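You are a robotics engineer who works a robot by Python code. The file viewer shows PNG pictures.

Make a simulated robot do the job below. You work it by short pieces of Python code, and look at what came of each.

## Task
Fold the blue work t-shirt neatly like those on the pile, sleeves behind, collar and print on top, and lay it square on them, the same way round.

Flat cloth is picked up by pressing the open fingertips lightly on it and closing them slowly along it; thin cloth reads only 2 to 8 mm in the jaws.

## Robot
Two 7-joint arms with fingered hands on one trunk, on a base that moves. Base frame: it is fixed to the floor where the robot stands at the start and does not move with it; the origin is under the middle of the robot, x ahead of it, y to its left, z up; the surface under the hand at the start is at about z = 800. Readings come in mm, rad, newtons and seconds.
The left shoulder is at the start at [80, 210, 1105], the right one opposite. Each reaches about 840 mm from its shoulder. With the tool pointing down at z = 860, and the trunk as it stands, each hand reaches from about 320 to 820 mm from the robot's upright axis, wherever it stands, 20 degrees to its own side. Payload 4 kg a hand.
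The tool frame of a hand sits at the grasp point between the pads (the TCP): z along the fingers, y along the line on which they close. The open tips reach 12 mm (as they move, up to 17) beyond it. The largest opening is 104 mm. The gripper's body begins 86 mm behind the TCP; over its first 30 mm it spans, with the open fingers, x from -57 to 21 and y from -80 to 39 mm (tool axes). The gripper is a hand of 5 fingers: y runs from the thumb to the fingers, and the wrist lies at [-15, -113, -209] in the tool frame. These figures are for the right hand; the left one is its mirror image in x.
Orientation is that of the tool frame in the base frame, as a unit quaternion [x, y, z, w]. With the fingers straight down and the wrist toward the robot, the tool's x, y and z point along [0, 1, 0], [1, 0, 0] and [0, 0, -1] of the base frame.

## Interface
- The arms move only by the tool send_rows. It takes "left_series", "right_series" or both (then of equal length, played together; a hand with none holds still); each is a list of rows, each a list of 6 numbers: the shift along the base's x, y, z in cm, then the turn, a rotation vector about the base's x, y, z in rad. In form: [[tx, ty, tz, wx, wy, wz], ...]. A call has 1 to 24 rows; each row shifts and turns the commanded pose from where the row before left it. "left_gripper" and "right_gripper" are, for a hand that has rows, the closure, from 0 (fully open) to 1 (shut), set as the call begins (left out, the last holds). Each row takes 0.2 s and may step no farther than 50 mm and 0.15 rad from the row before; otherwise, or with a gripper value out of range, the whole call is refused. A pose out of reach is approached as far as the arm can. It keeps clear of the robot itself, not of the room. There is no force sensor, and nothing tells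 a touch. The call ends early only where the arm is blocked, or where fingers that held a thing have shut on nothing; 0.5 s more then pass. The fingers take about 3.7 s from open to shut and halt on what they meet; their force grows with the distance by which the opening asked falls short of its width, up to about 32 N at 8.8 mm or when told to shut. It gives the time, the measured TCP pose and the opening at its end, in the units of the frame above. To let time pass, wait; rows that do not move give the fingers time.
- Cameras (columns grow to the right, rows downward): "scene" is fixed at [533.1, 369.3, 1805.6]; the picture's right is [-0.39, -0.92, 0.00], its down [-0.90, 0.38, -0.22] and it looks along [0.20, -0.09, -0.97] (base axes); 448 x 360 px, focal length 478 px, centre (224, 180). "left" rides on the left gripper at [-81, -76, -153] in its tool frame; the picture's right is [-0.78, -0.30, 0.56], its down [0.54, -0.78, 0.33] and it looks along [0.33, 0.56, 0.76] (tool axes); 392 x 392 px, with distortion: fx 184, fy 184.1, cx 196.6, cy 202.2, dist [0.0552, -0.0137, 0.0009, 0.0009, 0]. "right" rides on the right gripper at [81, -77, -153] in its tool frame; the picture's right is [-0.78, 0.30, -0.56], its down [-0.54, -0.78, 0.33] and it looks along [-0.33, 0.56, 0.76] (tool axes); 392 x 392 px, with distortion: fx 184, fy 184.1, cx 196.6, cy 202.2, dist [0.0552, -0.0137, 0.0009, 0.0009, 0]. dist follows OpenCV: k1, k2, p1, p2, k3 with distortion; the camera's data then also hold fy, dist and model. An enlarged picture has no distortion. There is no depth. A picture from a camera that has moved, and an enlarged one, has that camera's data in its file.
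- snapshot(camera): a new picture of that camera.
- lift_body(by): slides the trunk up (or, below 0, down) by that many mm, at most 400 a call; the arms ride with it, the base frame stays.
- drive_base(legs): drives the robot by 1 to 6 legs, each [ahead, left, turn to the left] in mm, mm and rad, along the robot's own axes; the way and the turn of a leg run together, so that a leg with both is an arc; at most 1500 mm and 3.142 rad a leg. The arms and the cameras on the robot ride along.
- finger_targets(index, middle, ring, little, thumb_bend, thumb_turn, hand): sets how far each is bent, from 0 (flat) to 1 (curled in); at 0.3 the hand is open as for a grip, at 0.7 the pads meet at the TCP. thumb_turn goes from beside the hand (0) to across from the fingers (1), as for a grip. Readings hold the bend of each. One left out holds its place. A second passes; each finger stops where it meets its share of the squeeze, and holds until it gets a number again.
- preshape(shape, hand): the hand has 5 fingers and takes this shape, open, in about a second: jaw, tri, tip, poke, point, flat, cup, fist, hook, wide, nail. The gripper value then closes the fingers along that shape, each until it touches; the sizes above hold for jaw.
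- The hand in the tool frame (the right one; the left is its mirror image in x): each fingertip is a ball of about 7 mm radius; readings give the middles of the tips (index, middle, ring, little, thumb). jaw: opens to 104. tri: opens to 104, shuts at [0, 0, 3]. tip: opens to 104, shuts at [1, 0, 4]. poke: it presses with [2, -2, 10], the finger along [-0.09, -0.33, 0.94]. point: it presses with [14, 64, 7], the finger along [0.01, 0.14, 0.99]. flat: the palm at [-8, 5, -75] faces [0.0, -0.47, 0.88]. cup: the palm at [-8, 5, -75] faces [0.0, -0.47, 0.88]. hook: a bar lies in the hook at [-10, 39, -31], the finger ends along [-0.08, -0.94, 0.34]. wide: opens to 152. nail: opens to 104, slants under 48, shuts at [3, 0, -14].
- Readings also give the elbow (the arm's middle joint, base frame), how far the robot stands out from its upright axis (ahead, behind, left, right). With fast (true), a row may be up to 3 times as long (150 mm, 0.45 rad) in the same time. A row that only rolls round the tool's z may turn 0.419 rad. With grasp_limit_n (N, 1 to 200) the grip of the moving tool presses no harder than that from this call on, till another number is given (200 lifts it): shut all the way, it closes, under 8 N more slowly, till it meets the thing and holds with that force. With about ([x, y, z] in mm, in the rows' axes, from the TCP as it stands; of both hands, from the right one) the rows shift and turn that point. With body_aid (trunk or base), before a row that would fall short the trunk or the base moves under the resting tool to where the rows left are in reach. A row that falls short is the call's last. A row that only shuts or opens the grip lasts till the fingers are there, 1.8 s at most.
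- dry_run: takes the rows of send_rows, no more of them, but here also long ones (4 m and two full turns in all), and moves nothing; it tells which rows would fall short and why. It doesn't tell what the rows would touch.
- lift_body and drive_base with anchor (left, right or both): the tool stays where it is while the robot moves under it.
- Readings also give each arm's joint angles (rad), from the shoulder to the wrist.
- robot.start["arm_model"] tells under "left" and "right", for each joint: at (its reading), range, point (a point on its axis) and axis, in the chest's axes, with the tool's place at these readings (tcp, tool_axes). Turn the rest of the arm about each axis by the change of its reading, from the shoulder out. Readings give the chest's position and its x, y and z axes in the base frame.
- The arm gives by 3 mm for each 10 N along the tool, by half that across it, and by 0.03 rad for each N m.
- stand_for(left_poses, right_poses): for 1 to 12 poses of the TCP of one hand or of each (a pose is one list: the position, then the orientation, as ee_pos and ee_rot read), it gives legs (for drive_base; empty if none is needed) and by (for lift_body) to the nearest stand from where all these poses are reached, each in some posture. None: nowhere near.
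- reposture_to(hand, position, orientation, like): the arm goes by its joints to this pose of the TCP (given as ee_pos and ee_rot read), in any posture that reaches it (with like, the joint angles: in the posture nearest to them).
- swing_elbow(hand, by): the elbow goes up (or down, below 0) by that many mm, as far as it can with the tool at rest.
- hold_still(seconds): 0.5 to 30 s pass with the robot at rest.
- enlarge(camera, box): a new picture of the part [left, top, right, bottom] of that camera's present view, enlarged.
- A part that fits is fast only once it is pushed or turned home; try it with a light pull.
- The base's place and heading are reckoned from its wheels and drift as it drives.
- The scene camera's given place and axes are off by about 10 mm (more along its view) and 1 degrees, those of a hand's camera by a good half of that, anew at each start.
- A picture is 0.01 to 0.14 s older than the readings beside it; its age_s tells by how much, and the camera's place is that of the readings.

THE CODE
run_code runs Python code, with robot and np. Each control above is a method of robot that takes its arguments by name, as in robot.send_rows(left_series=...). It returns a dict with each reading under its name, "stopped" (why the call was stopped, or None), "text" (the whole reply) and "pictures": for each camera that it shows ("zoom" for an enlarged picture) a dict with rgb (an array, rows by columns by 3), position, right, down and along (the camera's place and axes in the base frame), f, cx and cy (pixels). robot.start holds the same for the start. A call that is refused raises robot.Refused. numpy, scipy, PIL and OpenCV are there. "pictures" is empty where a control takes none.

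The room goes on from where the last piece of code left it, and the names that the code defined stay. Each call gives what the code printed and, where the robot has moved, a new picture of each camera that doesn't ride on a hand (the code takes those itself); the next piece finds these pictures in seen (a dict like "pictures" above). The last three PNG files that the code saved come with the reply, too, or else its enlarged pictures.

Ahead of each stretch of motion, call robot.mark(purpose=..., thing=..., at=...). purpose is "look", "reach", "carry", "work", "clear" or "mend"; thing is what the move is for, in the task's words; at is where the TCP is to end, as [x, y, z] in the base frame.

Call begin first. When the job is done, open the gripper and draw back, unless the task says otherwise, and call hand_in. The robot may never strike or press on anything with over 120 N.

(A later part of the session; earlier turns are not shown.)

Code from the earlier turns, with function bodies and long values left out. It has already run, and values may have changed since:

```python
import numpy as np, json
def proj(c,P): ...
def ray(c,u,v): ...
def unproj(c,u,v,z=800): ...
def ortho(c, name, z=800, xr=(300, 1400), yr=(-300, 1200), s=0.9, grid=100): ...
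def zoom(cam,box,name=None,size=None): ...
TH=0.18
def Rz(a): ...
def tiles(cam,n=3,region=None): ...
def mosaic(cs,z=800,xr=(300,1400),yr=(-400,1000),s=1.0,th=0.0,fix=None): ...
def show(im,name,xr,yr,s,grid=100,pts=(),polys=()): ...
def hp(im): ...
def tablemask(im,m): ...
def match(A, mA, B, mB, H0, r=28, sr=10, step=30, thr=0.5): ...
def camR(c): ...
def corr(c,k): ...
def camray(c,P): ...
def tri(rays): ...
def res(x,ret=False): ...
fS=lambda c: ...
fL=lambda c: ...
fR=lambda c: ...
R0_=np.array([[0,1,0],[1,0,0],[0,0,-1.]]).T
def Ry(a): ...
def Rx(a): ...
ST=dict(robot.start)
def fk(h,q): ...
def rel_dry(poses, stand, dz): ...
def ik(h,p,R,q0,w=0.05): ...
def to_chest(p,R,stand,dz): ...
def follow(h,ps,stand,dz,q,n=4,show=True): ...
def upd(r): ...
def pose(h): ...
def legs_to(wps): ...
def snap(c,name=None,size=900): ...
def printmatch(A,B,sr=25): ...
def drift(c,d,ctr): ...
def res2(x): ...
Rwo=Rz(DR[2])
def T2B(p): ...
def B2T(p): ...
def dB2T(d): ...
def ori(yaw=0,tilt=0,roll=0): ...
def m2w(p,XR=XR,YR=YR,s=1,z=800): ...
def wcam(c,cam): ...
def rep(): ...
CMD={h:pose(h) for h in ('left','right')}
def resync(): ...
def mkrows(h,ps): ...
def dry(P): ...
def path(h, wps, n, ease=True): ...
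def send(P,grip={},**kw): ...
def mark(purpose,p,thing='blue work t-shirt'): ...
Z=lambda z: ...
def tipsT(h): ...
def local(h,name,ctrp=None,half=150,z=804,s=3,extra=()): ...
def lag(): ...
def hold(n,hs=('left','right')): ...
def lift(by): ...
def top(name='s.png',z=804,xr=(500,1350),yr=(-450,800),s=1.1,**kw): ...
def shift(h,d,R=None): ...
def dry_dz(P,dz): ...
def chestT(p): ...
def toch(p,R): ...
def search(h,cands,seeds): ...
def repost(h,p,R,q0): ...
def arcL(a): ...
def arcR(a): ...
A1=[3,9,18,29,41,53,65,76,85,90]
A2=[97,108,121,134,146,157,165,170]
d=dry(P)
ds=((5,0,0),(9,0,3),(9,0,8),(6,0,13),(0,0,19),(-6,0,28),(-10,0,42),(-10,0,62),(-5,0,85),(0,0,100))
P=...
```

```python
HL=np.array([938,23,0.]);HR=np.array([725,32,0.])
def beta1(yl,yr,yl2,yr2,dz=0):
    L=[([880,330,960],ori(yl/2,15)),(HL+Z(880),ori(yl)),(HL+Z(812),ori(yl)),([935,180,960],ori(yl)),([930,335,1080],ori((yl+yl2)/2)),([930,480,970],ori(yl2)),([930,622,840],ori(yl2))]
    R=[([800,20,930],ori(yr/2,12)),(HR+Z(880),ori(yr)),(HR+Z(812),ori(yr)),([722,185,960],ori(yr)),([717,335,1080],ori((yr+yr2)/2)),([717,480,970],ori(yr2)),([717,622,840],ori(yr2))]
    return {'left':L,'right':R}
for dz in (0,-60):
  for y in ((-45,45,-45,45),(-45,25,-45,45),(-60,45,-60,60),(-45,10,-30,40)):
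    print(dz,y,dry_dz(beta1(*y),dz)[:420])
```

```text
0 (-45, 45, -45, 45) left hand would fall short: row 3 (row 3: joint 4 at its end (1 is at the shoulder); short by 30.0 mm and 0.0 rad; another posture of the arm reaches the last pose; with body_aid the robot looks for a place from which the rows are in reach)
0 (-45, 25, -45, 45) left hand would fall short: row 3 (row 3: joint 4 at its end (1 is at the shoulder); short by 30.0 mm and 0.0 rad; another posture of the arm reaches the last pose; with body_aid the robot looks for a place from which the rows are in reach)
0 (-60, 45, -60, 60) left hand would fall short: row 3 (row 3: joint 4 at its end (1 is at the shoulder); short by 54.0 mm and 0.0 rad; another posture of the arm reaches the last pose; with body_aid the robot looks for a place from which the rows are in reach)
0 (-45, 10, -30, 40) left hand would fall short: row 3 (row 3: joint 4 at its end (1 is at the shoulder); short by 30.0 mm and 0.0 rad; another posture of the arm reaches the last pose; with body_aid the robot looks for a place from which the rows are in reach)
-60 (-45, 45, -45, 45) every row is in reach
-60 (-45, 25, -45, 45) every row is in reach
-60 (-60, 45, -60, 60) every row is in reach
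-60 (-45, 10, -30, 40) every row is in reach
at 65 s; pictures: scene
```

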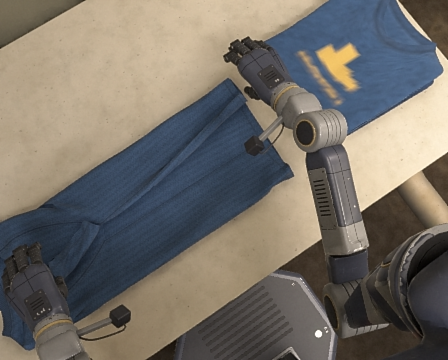

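```python
mark('reach',HL+Z(812),'hem of the t-shirt')
P={'left':path('left',[([890,320,965],ori(-22,14)),(HL+Z(935),ori(-45))],16),'right':path('right',[([800,22,935],ori(22,14)),(HR+Z(935),ori(35))],12)}
P['right']+= [P['right'][-1]]*4
d=dry(P);print(d)
if d.startswith('every'):
    send(P,grip={'left':0.55,'right':0.55});rep()
    lift(-65);rep();lag()
    local('left','l.png',z=808,half=120,s=3.5);local('right','r.png',z=808,half=120,s=3.5);top()
```

```text
every row is in reach
t 68.9 stopped None base [386.5 288.5] 0.1 chest z 1273.1
  left [937.2  22.4 933.8] z-ax [-0. -0. -1.] w 46.8 elbow [ 634.  306. 1120.] q [-0.83  1.1   0.26  0.5  -0.16 -0.94 -0.1 ]
  right [723.6  29.8 935.2] z-ax [-0.  0. -1.] w 46.8 elbow [446. 110. 975.] q [ 1.49 -0.06 -0.84  2.15  0.59 -1.84 -1.02]
t 70.3 stopped None base [386.5 288.5] 0.1 chest z 1208.6
  left [937.6  22.  869.9] z-ax [-0. -0. -1.] w 46.8 elbow [ 634.  306. 1056.] q [-0.83  1.1   0.26  0.5  -0.17 -0.94 -0.1 ]
  right [723.4  29.3 870.4] z-ax [-0.  0. -1.] w 46.8 elbow [446. 110. 910.] q [ 1.48 -0.06 -0.83  2.15  0.59 -1.84 -1.03]
left: z 869.9 d [-0.4 -1.  -0.1] rot [-3.  3.  3.] w 46.8 tipz [866.5 866.  869.9 881.8 866.5]
right: z 870.4 d [-1.6 -2.7  0.4] rot [ 1.  2. -2.] w 46.8 tipz [866.3 866.8 870.  882.6 867.5]
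at 70 s; pictures: scene, l.png, r.png, s.png
```

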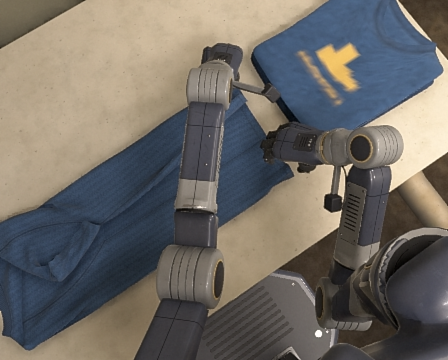

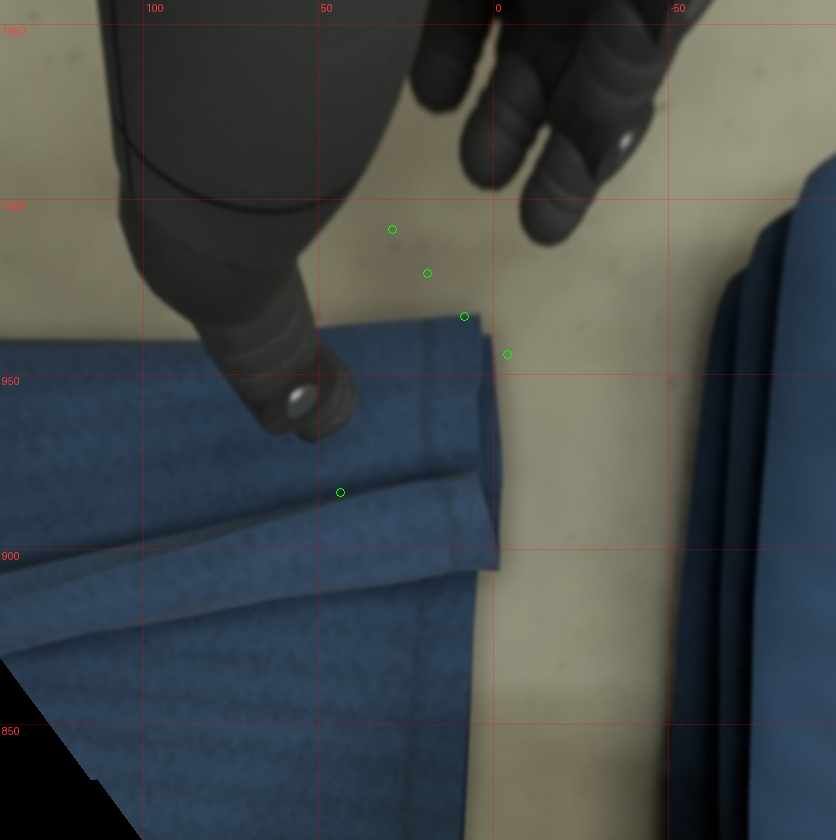

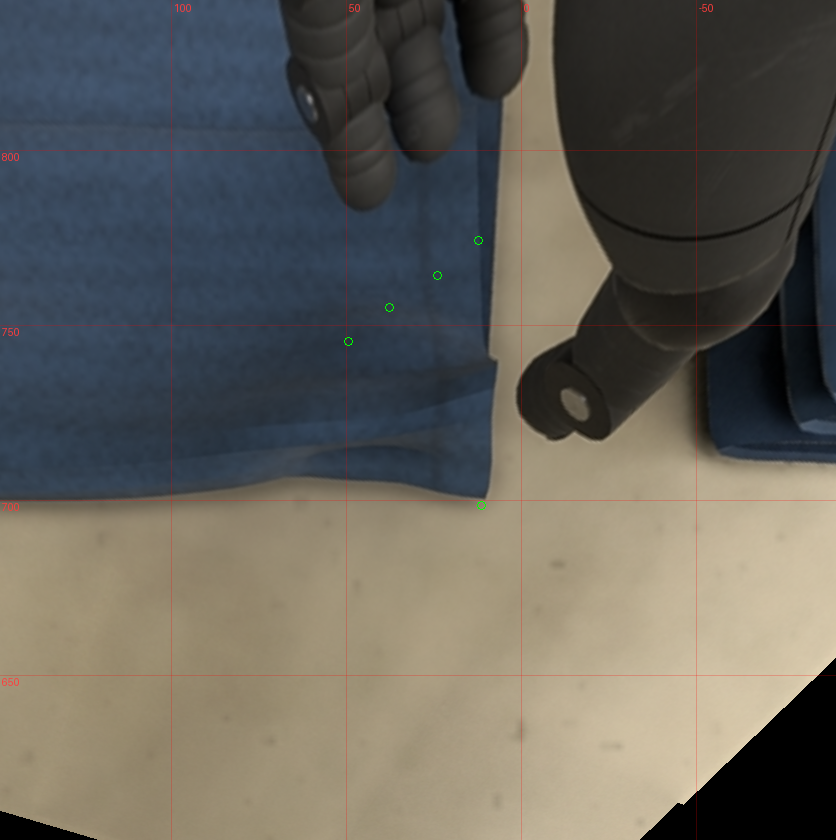

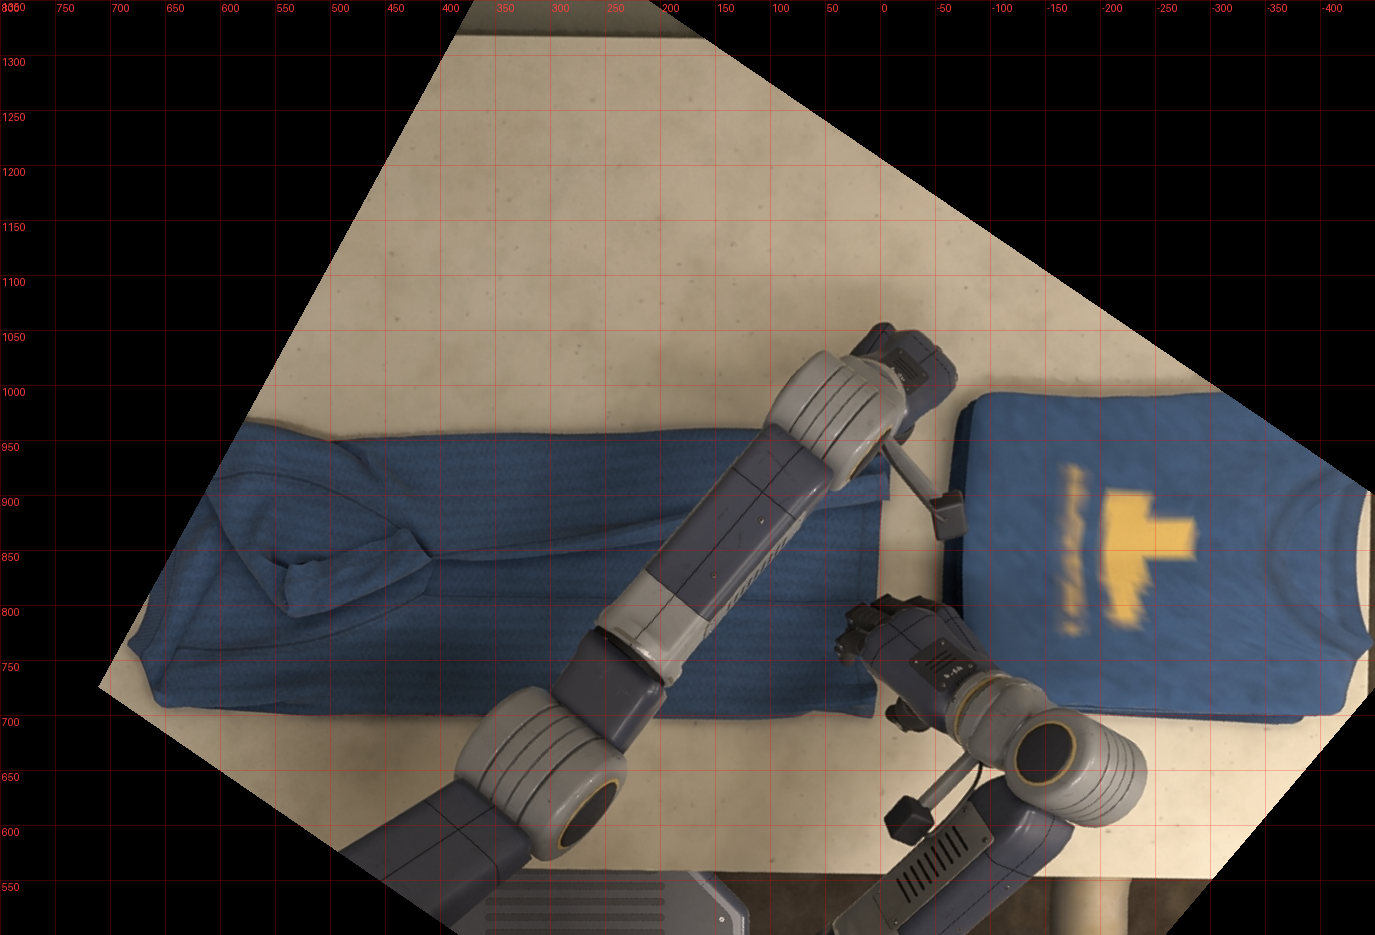

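```python
HL=np.array([934,30,0.]);HR=np.array([732,39,0.])
P={'left':path('left',[(HL+Z(835),ori(-45)),(HL+Z(816),ori(-45))],5)+[(HL+Z(813.5),ori(-45))],'right':path('right',[(HR+Z(835),ori(35)),(HR+Z(816),ori(35))],5)+[(HR+Z(813.5),ori(35))]}
d=dry(P);print(d)
if d.startswith('every'):
    send(P);lag()
    ok=all(0.8<pose(h)[0][2]-CMD[h][0][2]<6 for h in CMD)
    print(ok)
    if ok:
        send(hold(9),grip={'left':1,'right':1});lag();print(ST['left_fingertips'],ST['right_fingertips'])
    zoom('left',[150,140,290,330],'l.png',800);zoom('right',[110,150,270,340],'r.png',800)
```

```text
every row is in reach
left: z 816.4 d [ 0.3 -0.6  2.9] rot [-4.  1.  3.] w 47.3 tipz [812.2 812.5 816.5 828.4 813.6]
right: z 815.2 d [-1.8 -1.9  1.7] rot [ 2. -4. -2.] w 47.0 tipz [810.6 812.5 815.  827.7 812.2]
True
left: z 816.3 d [ 0.2 -0.2  2.8] rot [-4.  1.  3.] w 0.0 tipz [813.1 812.  816.  828.  814.3]
right: z 815.7 d [-1.6 -1.6  2.2] rot [ 1. -3. -0.] w 0.0 tipz [811.2 810.9 815.5 827.2 813. ]
[[-5.6, 0.7, 3.2], [12.4, 1.1, 4.3], [26.8, 0.7, 0.2], [43.3, 1.9, -11.9], [-0.6, -13.7, 2.0]] [[6.4, 11.4, 4.5], [-13.5, 4.3, 4.8], [-27.8, -0.2, 0.2], [-43.5, 2.8, -11.4], [1.0, -2.6, 2.7]]
at 76 s; pictures: scene, l.png, r.png
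```

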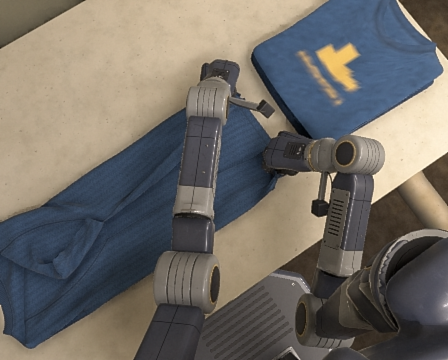

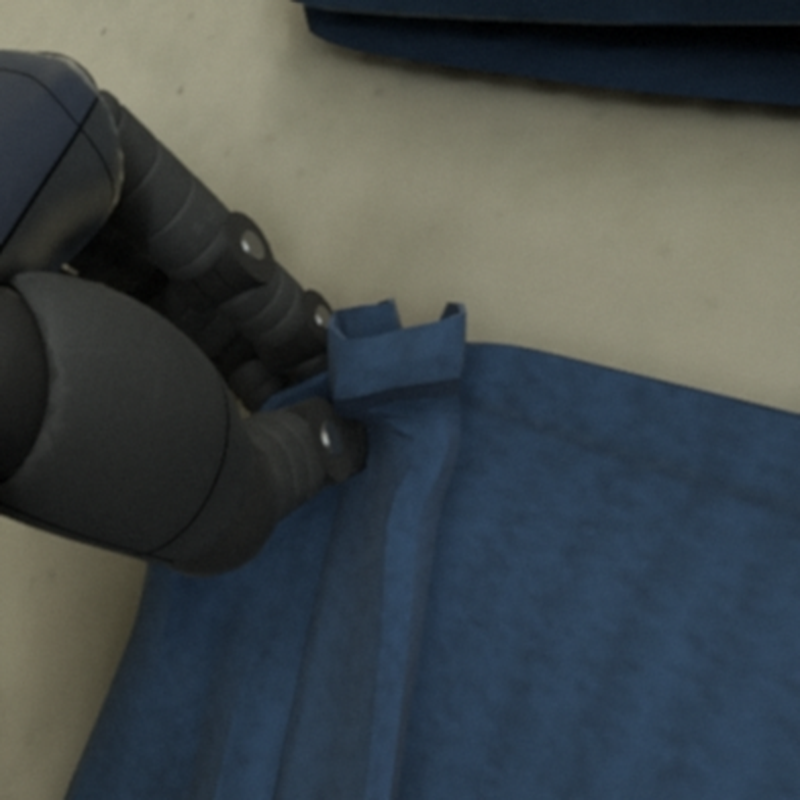

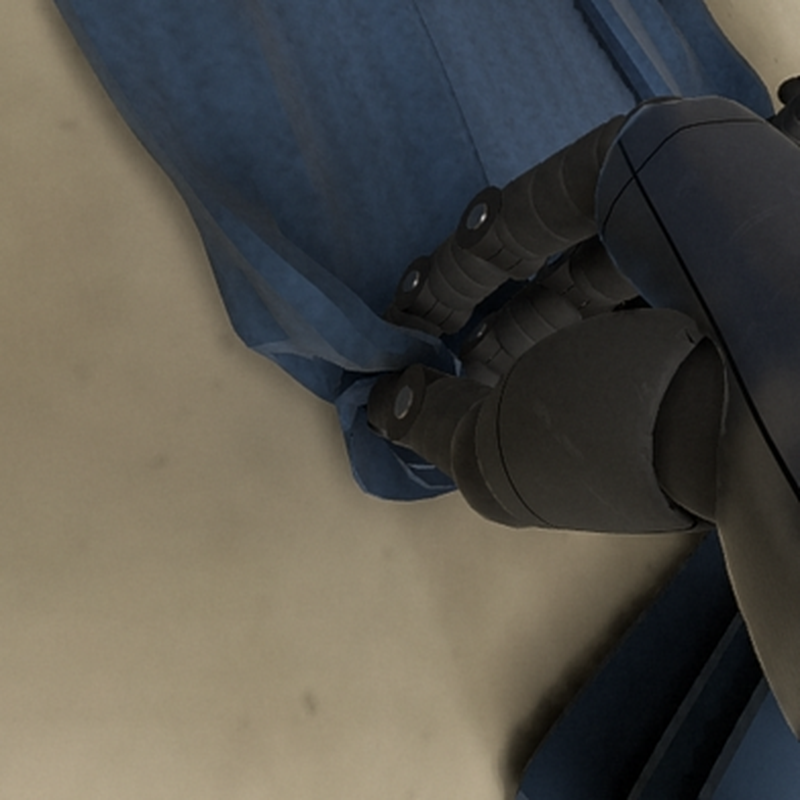

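```python
mark('work',[930,622,840],'hem of the t-shirt')
P={'left':path('left',[([933,50,850],ori(-45)),([930,120,920],ori(-45))],7),'right':path('right',[([731,56,850],ori(35)),([729,122,920],ori(36))],7)}
send(P);rep();lag()
snap('left','l.png');snap('right','r.png');top();
```

```text
t 78.1 stopped None base [386.5 288.5] 0.1 chest z 1208.7
  left [929.3 120.1 919.3] z-ax [-0. -0. -1.] w 0.0 elbow [ 617.  341. 1004.] q [-0.78  0.89  0.29  1.08 -0.06 -1.31 -0.27]
  right [726.9 120.4 920.6] z-ax [ 0.  0. -1.] w 0.0 elbow [443.  86. 909.] q [ 1.29 -0.01 -1.08  2.33  0.48 -1.83 -0.59]
left: z 919.3 d [-0.7  0.1 -0.7] rot [-3.  3.  3.] w 0.0 tipz [915.2 915.  919.  931.  916.4]
right: z 920.6 d [-2.1 -1.6  0.6] rot [ 2. -1. -0.] w 0.0 tipz [916.1 915.8 920.4 932.  917.9]
at 79 s; pictures: scene, l.png, r.png, s.png
```

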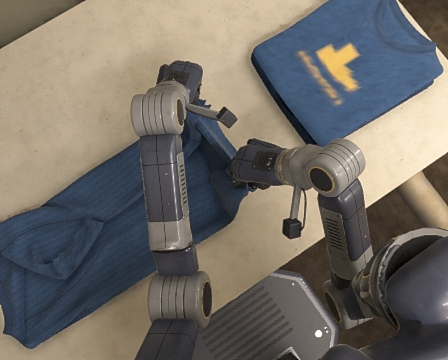

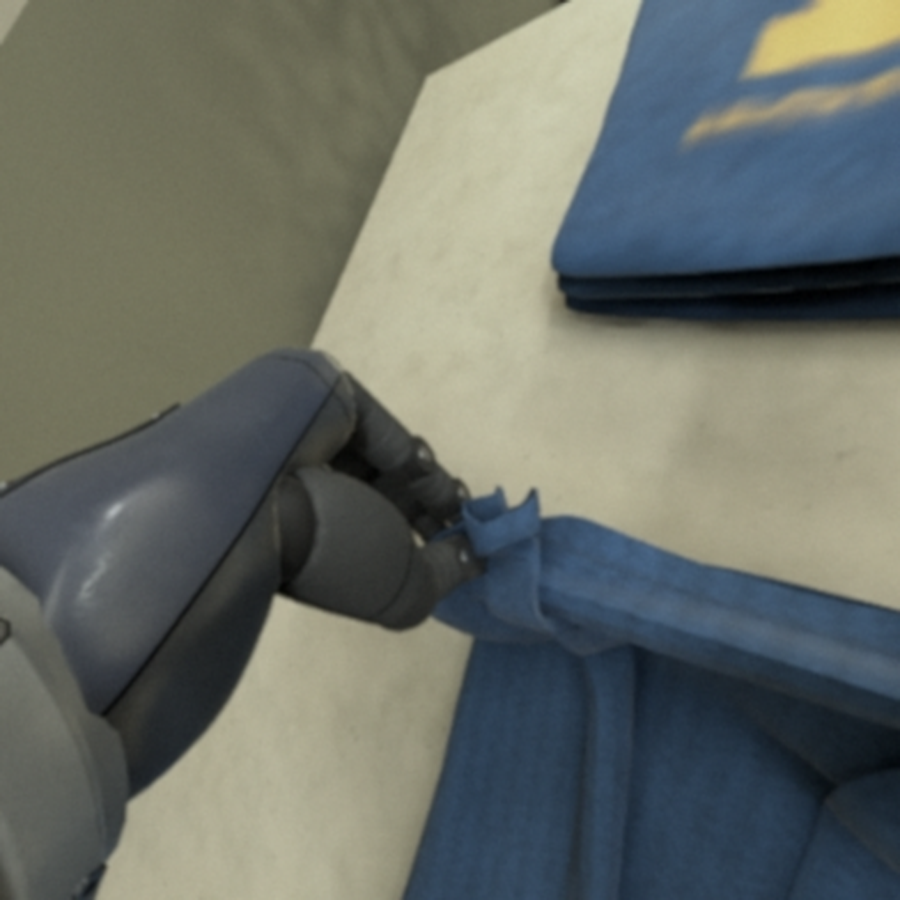

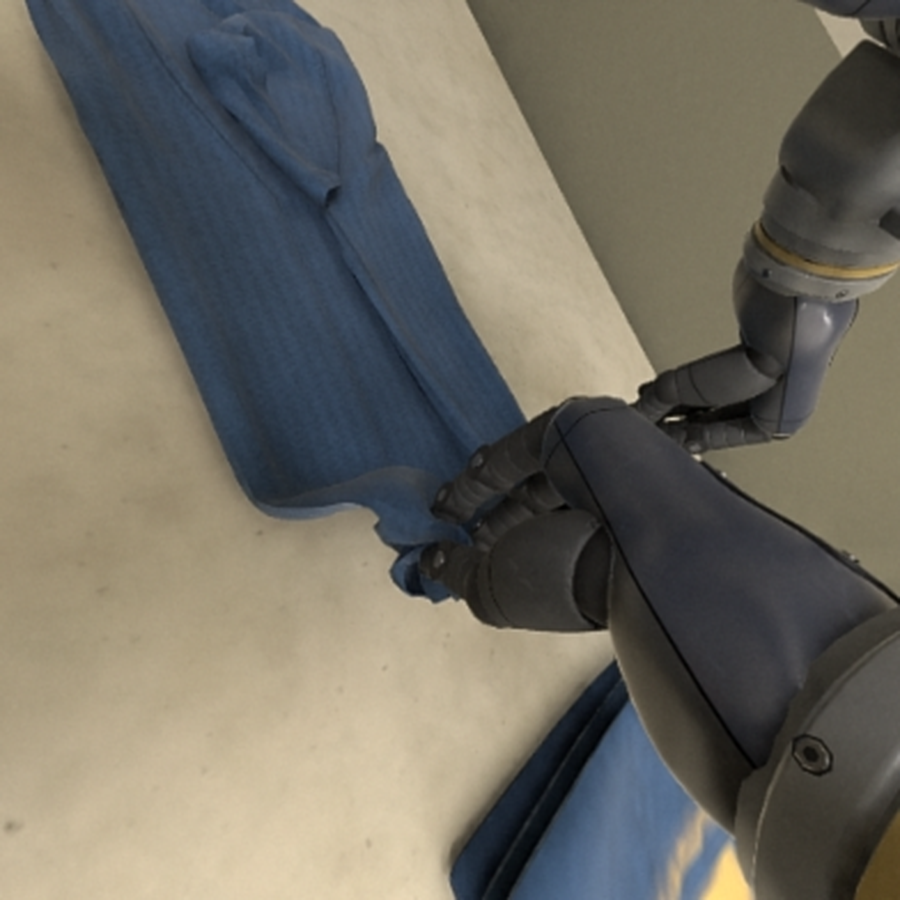

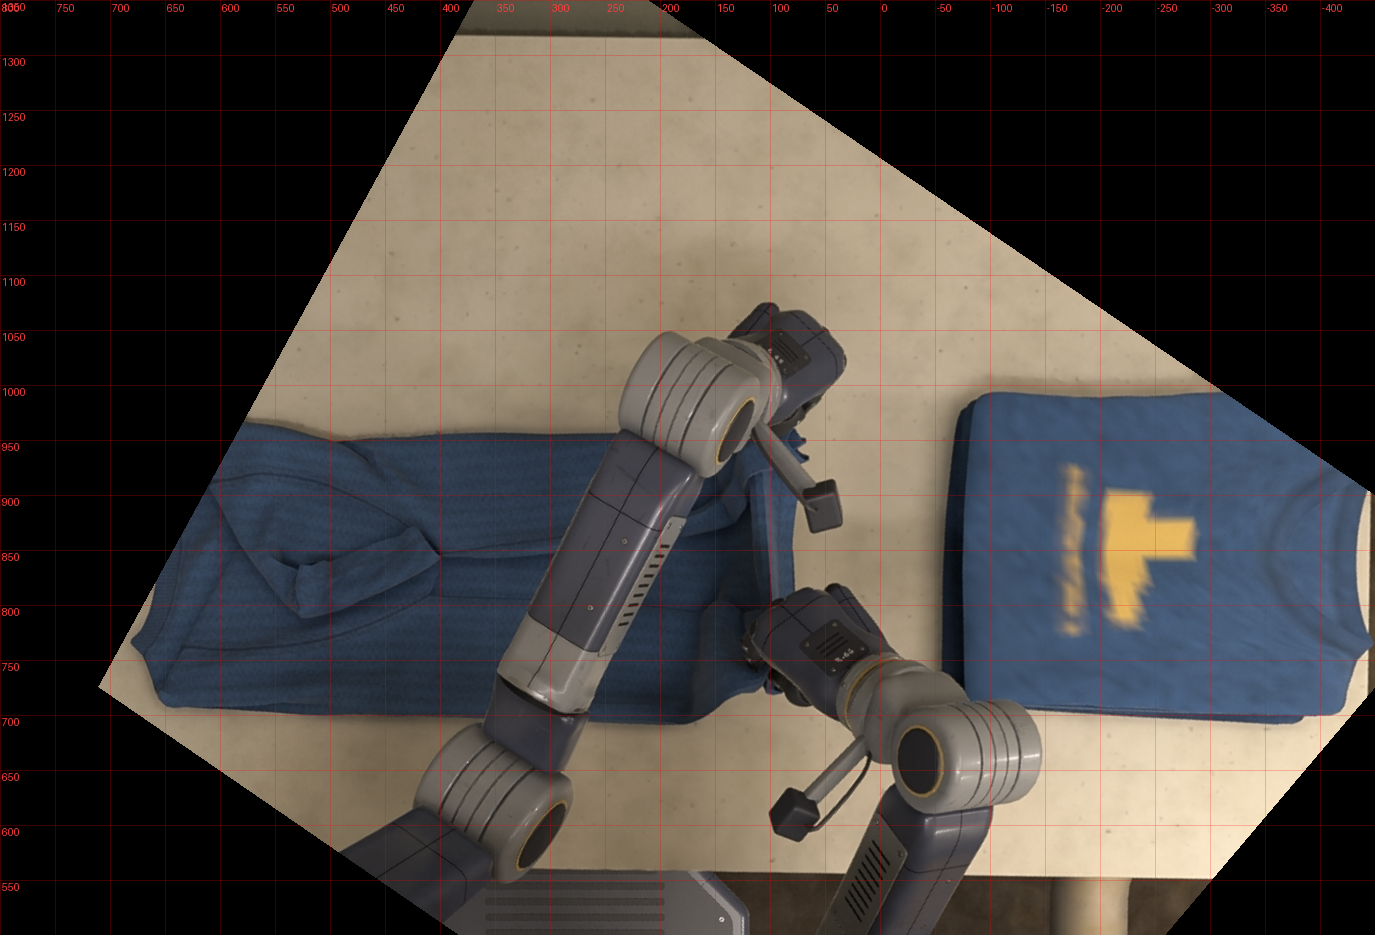

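```python
def mk(yl,yr,n=24,zap=1075,end=(612,842)):
    L=[([930,235,1020],ori(-45+(yl+45)*.3)),([930,333,zap],ori(-45+(yl+45)*.6)),([930,430,1020],ori(yl)),([930,540,910],ori(yl)),([930,end[0],end[1]],ori(yl))]
    R=[([727,235,1020],ori(36+(yr-36)*.3)),([726,333,zap],ori(36+(yr-36)*.6)),([726,430,1020],ori(yr)),([726,540,910],ori(yr)),([726,end[0],end[1]],ori(yr))]
    return {'left':path('left',L,n),'right':path('right',R,n)}
for y in ((-45,45),(-55,50),(-60,60)):
    print(y,dry(mk(*y))[:400])
```

```text
(-45, 45) every row is in reach
(-55, 50) every row is in reach
(-60, 60) every row is in reach
at 79 s; pictures: scene
```

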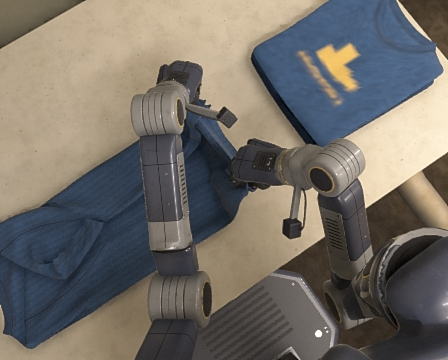

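```python
PP=mk(-52,48)
send({h:PP[h][:13] for h in PP});rep();lag()
snap('left','l.png');snap('right','r.png');
```

```text
t 84.3 stopped None base [386.5 288.5] 0.1 chest z 1208.4
  left [ 930.   406.3 1037.9] z-ax [-0. -0. -1.] w 0.0 elbow [ 680.  647. 1061.] q [ 0.54  1.1  -0.81  1.52  1.13 -1.58 -0.26]
  right [ 724.2  405.8 1039.2] z-ax [ 0.  0. -1.] w 0.0 elbow [ 752.   52. 1133.] q [ 0.03  1.34 -1.24  1.95  0.92 -1.59  0.92]
left: z 1037.9 d [ 0.   0.  -0.3] rot [-5.  3. -0.] w 0.0 tipz [1033.8 1033.6 1037.6 1049.6 1035. ]
right: z 1039.2 d [-1.8 -0.9  1.2] rot [ 2. -1.  2.] w 0.0 tipz [1034.7 1034.4 1039.  1050.6 1036.5]
at 85 s; pictures: scene, l.png, r.png
```

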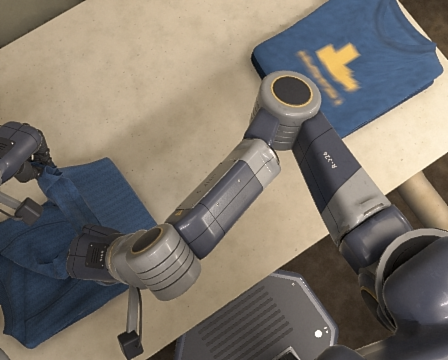

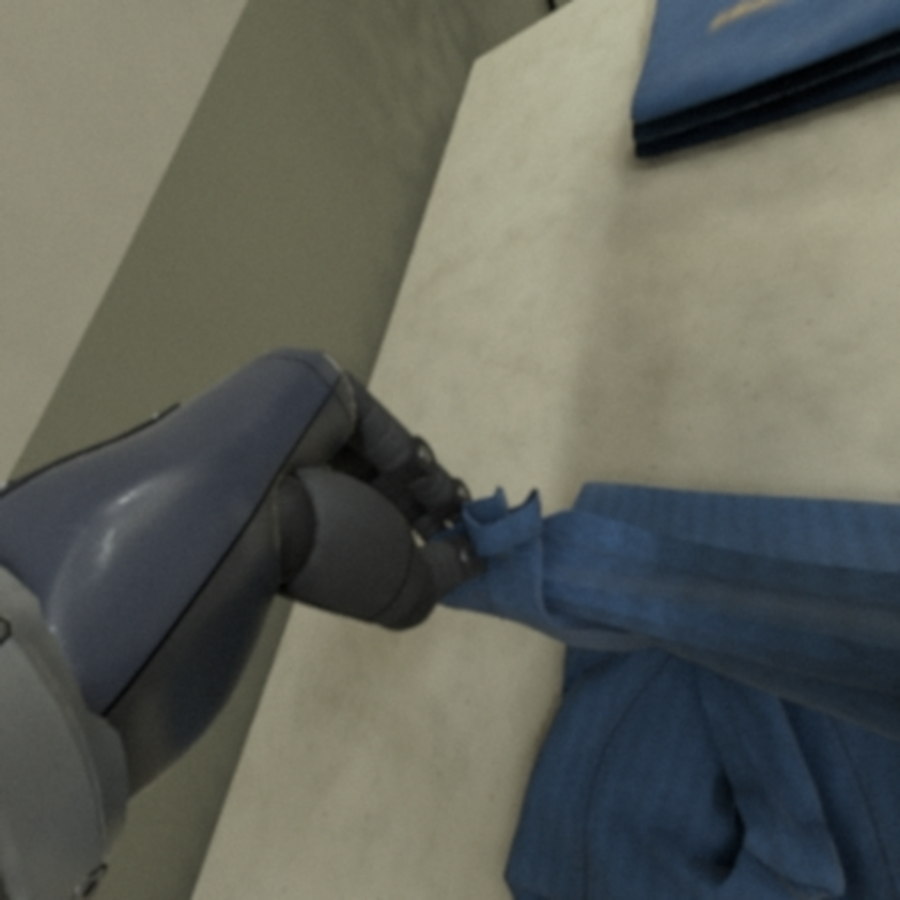

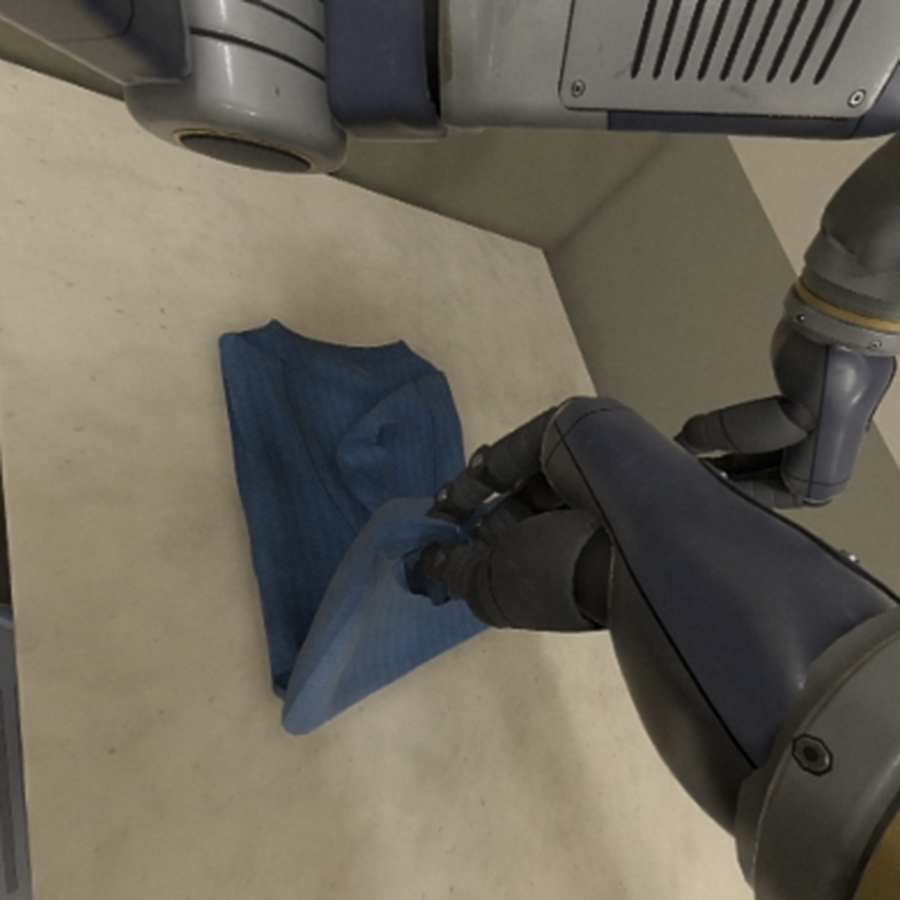

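```python
send({h:PP[h][13:] for h in PP});rep();lag()
snap('left','l.png');snap('right','r.png');top(z=815,xr=(600,1100),yr=(200,750),s=2);
```

```text
t 87.8 stopped None base [386.5 288.5] 0.1 chest z 1208.8
  left [929.7 612.8 841.7] z-ax [ 0.  0. -1.] w 0.0 elbow [577. 673. 992.] q [ 0.92  0.81 -0.84  1.14  1.14 -1.4  -1.08]
  right [724.  611.3 842.2] z-ax [-0. -0. -1.] w 0.0 elbow [ 695.  218. 1076.] q [-0.61  1.12 -1.42  1.03  0.58 -1.04  0.97]
left: z 841.7 d [-0.3  0.8 -0.3] rot [ 0.  0. -3.] w 0.0 tipz [837.6 837.5 841.5 853.6 838.8]
right: z 842.2 d [-2.  -0.7  0.2] rot [-2.  1. -2.] w 0.0 tipz [837.7 837.4 842.  853.6 839.5]
at 88 s; pictures: scene, l.png, r.png, s.png
```

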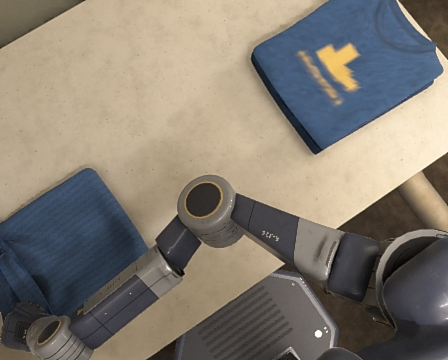

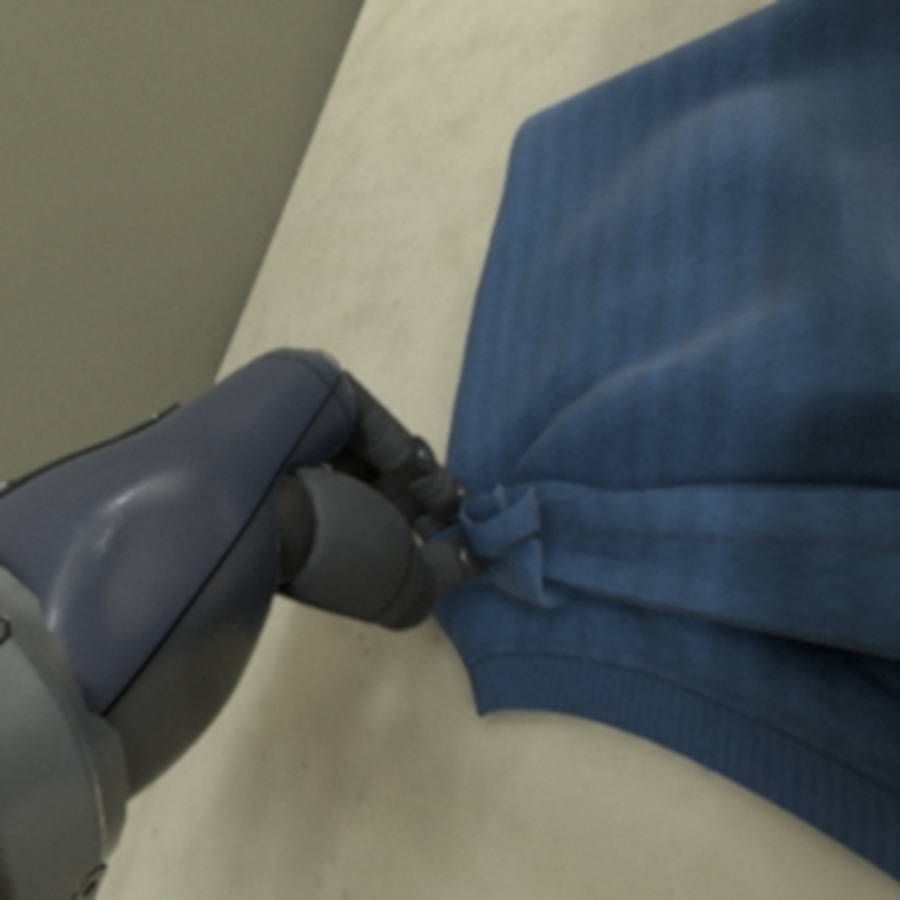

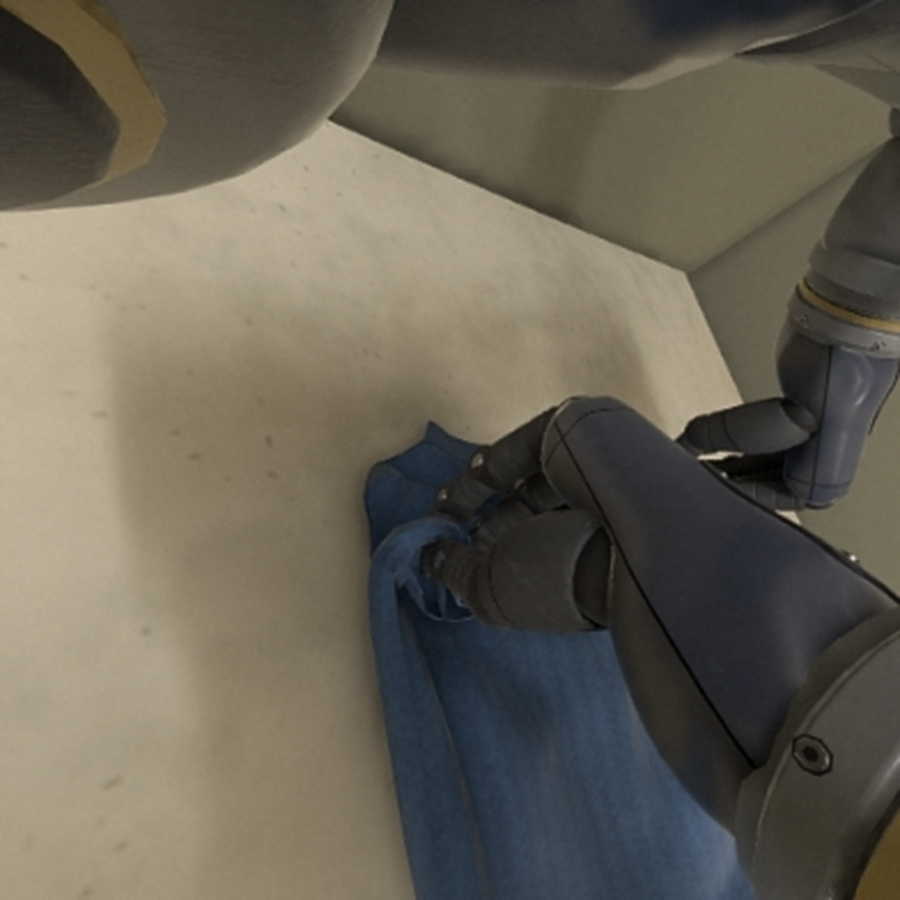

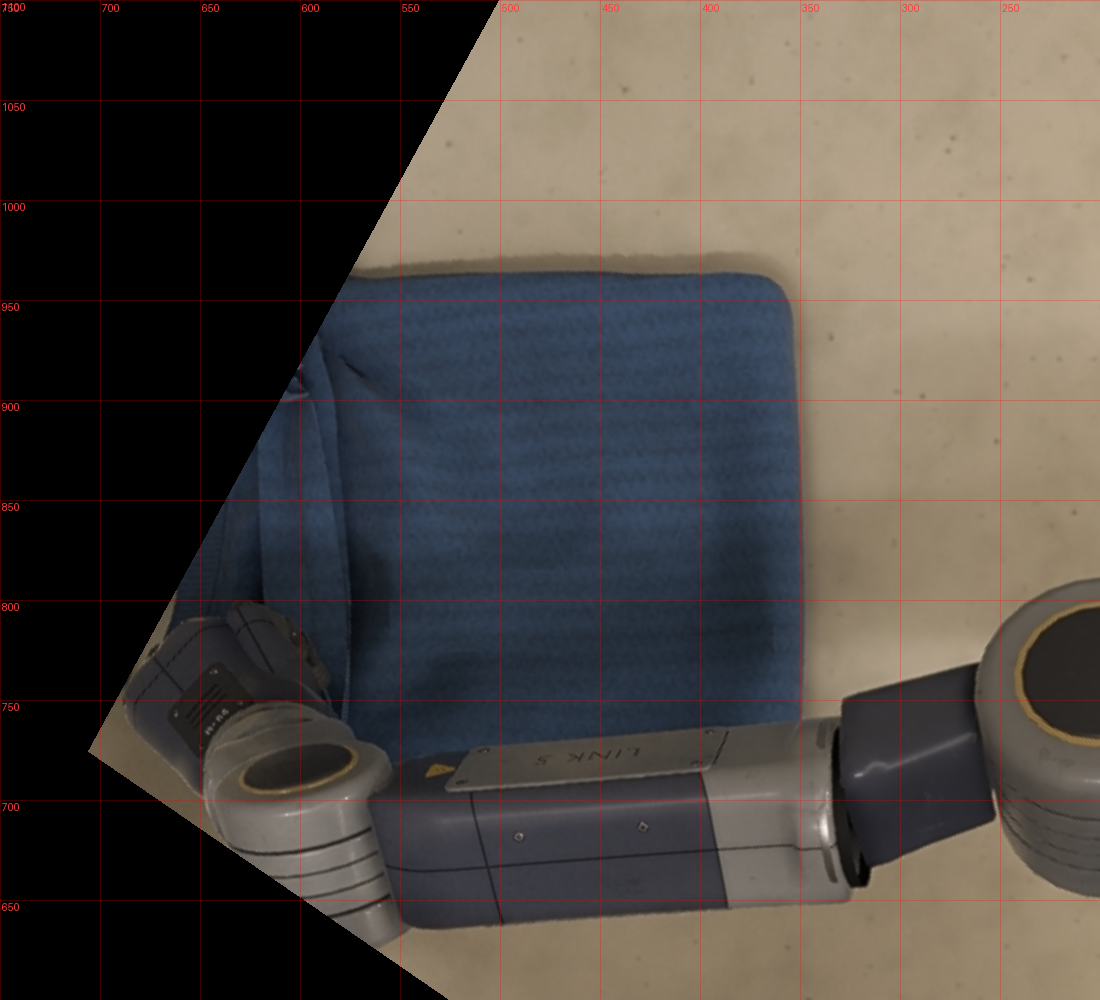

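```python
xr=(650,1020);yr=(300,760)
for h in ('left','right'):
    im,m=mosaic(tiles(h,2),z=804,xr=xr,yr=yr,s=2,th=TH,fix=lambda q:wcam(q,h));show(np.clip(im*1.3,0,255).astype(np.uint8),h[0]+'.png',xr,yr,2,grid=50)
```

```text
at 88 s; pictures: l.png, r.png
```

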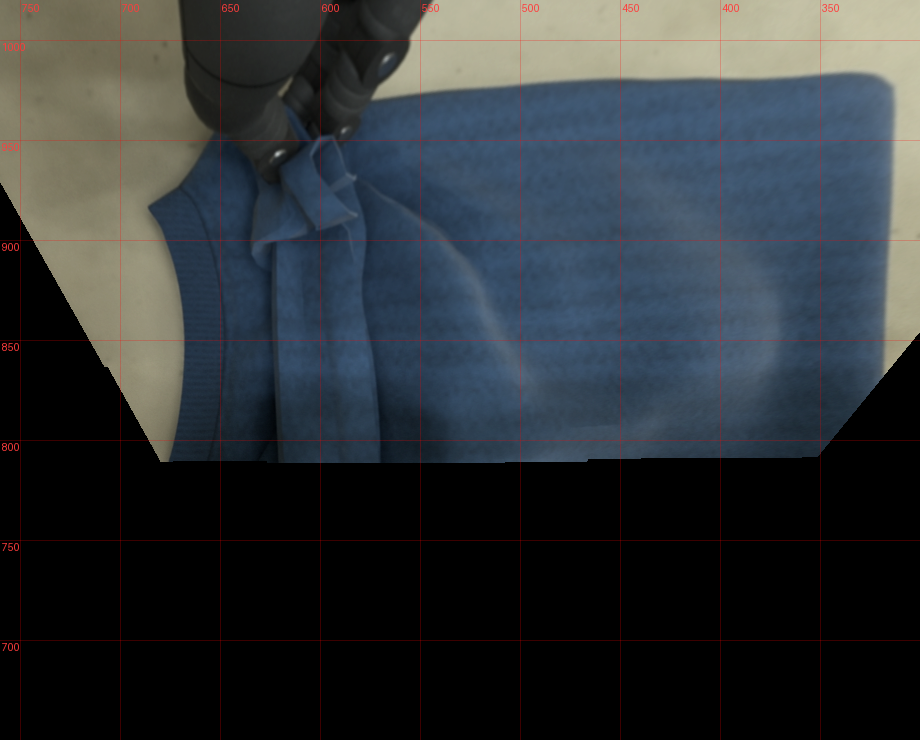

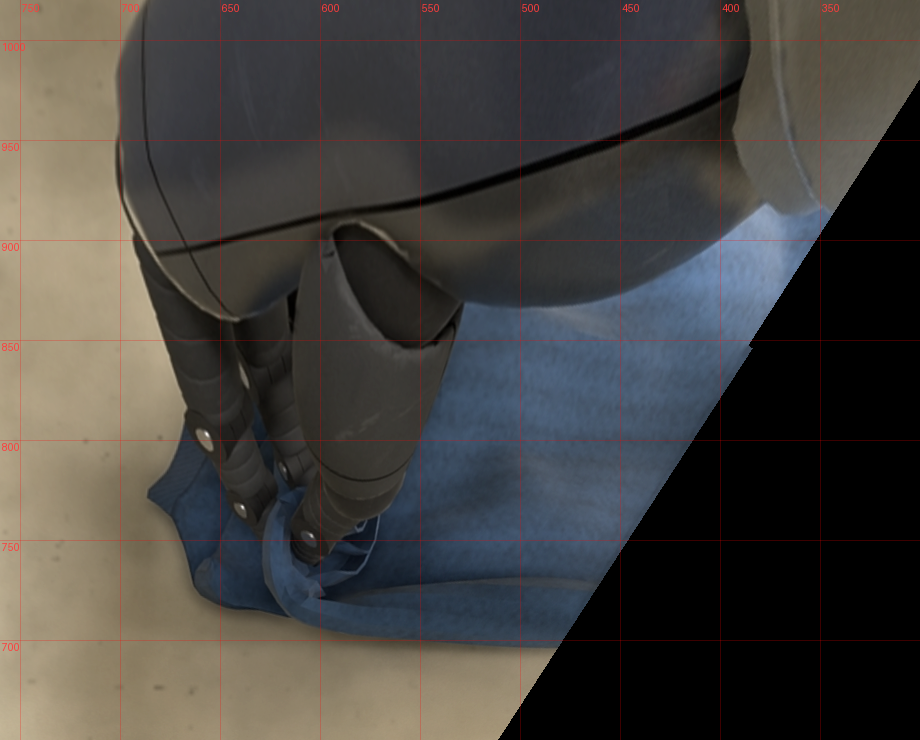

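```python
mark('clear',[930,590,920],'hem of the t-shirt')
ds=((0,-2,-4),(0,-3,-6),(0,-3,-6),(0,-3,-5),(0,-3,-2),(0,-3,6),(0,-4,20),(0,-8,40),(0,-16,60),(0,-28,76))
P={h:[shift(h,d) for d in ds] for h in ('left','right')}
print(dry(P))
send(P,grip={'left':0.5,'right':0.5});rep()
snap('left','l.png');snap('right','r.png');
```

```text
every row is in reach
t 90.8 stopped None base [386.5 288.5] 0.1 chest z 1209.3
  left [929.7 584.5 917.4] z-ax [-0.  0. -1.] w 52.1 elbow [ 592.  685. 1011.] q [ 0.9   0.89 -0.83  1.31  1.17 -1.51 -0.87]
  right [724.6 582.1 918.5] z-ax [ 0.  0. -1.] w 50.7 elbow [ 719.  193. 1101.] q [-0.49  1.21 -1.38  1.28  0.66 -1.24  0.95]
at 91 s; pictures: scene, l.png, r.png
```

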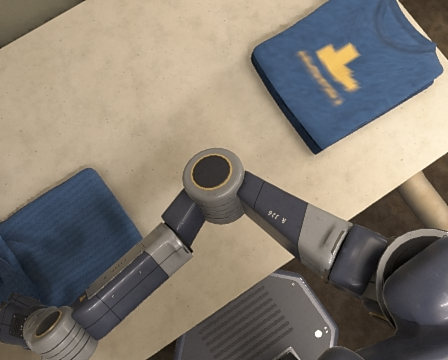

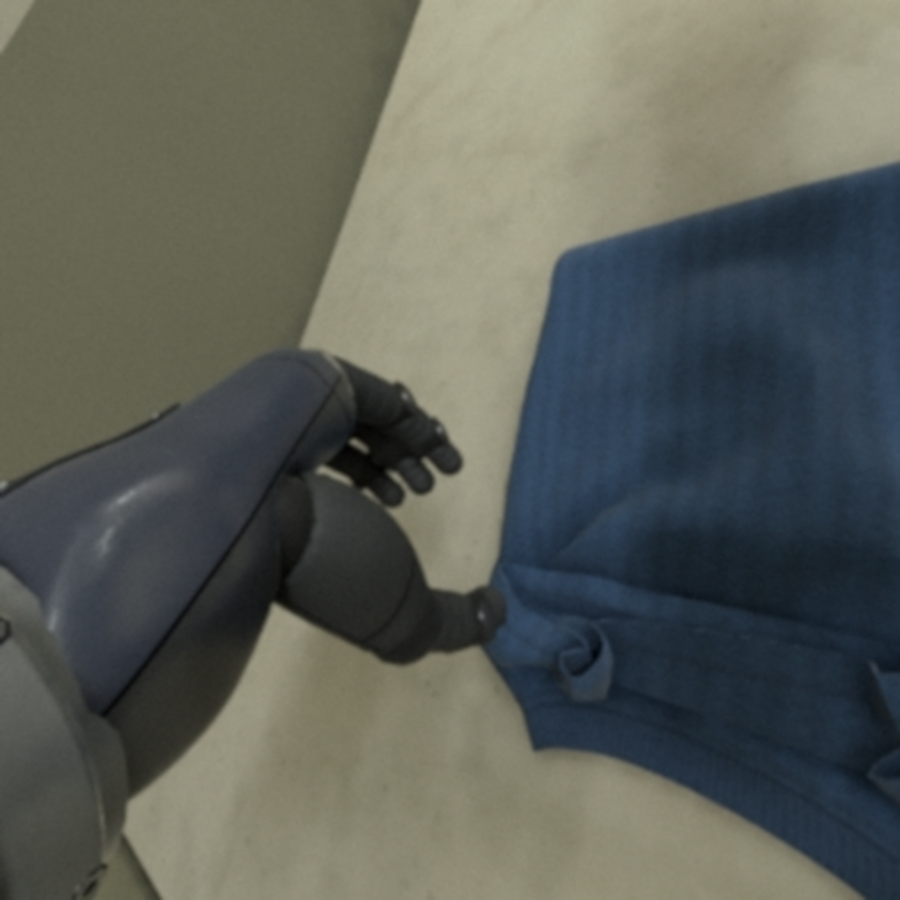

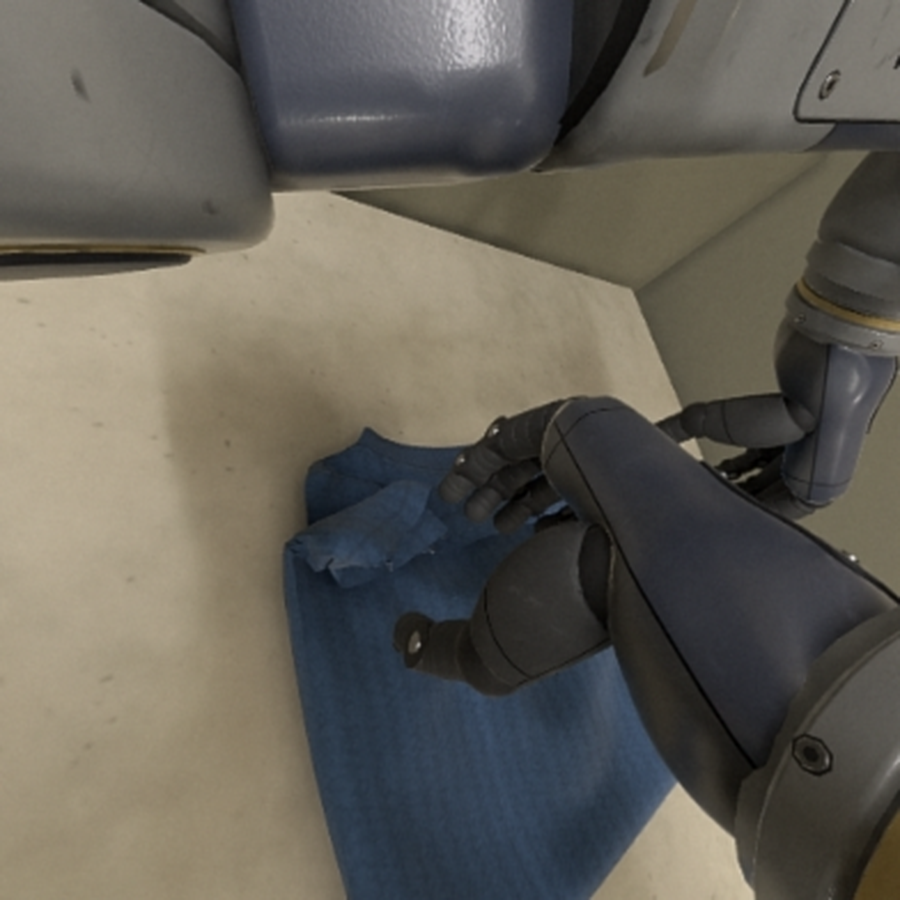

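```python
def ori2(yaw,tilt,phi): return Rwo.T@Rz(TH)@Rx(np.radians(phi))@Rz(np.radians(yaw))@Ry(-np.radians(tilt))@R0_
def beta2(yl,yr,pl,pr,sh=(40,-310,110),ul=935,ur=722):
    sh=np.array(sh,float);out={}
    for h,u,y,t,ph,uf in (('left',ul,yl,-7,pl,ul+6),('right',ur,yr,7,pr,ur+6)):
        A=[([u,420,900],ori2(y,t/2,0)),([u,368,860],ori2(y,t,0)),([u,368,816],ori2(y,t,0)),([u,350,950],ori2(y,t,ph/2)),([u,290,1130],ori2(y,t,ph))]
        B=[([uf,-220,1240],ori2(y,t,ph)),([uf,-440,1235],ori2(y,t,ph)),([uf,-260,1060],ori2(y,t,ph)),([uf,-80,890],ori2(y,t,ph))]
        out[h]=[(np.array(p,float),R) for p,R in A]+[(np.array(p,float)-sh,R) for p,R in B]
    return out
for a in ((-75,75,-55,-60),(-85,85,-55,-70),(-70,60,-55,-60),(-75,75,-55,-90)):
    for sh in ((40,-310,110),(20,-310,150)):
        print(a,sh,dry(beta2(*a,sh=sh))[:500])
```

```text
(-75, 75, -55, -60) (40, -310, 110) every row is in reach
(-75, 75, -55, -60) (20, -310, 150) left hand would fall short: row 7, 9 (row 7: joint 4 at its end (1 is at the shoulder); short by 6.0 mm and 0.0 rad; the last pose is in reach with the trunk moved by -100.0 mm; with body_aid the robot looks for a place from which the rows are in reach)
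(-85, 85, -55, -70) (40, -310, 110) every row is in reach
(-85, 85, -55, -70) (20, -310, 150) left hand would fall short: row 7, 8, 9 (row 7: the arm would meet the other arm; short by 29.0 mm and 0.0 rad; the last pose is in reach with the trunk moved by -150.0 mm; with body_aid the robot looks for a place from which the rows are in reach) | right hand would fall short: row 7 (row 7: the arm would meet the other arm; short by 23.0 mm and 0.0 rad; another posture of the arm reaches the last pose; with body_aid the robot looks for a place from which the rows are in reach)
(-70, 60, -55, -60) (40, -310, 110) right hand would fall short: row 9 (row 9: the arm would meet the robot's body; short by 172.0 mm and 0.0 rad; another posture of the arm reaches the last pose; with body_aid the robot looks for a place from which the rows are in reach)
(-70, 60, -55, -60) (20, -310, 150) left hand would fall short: row 9 (row 9: joint 4 at its end (1 is at the shoulder); short by 11.0 mm and 0.0 rad; the last pose is in reach with the trunk moved by -100.0 mm; with body_aid the robot looks for a place from which the rows are in reach)
(-75, 75, -55, -90) (40, -310, 110) right hand would fall short: row 7 (row 7: the arm would meet the other arm; short by 56.0 mm and 0.0 rad; another posture of the arm reaches the last pose; with body_aid the robot looks for a place from which the rows are in reach)
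(-75, 75, -55, -90) (20, -310, 150) left hand would fall short: row 7, 9 (row 7: joint 4 at its end (1 is at the shoulder); short by 6.0 mm and 0.0 rad; the last pose is in reach with the trunk moved by -100.0 mm; with body_aid the robot looks for a place from which the rows are in reach)
at 91 s; pictures: scene
```

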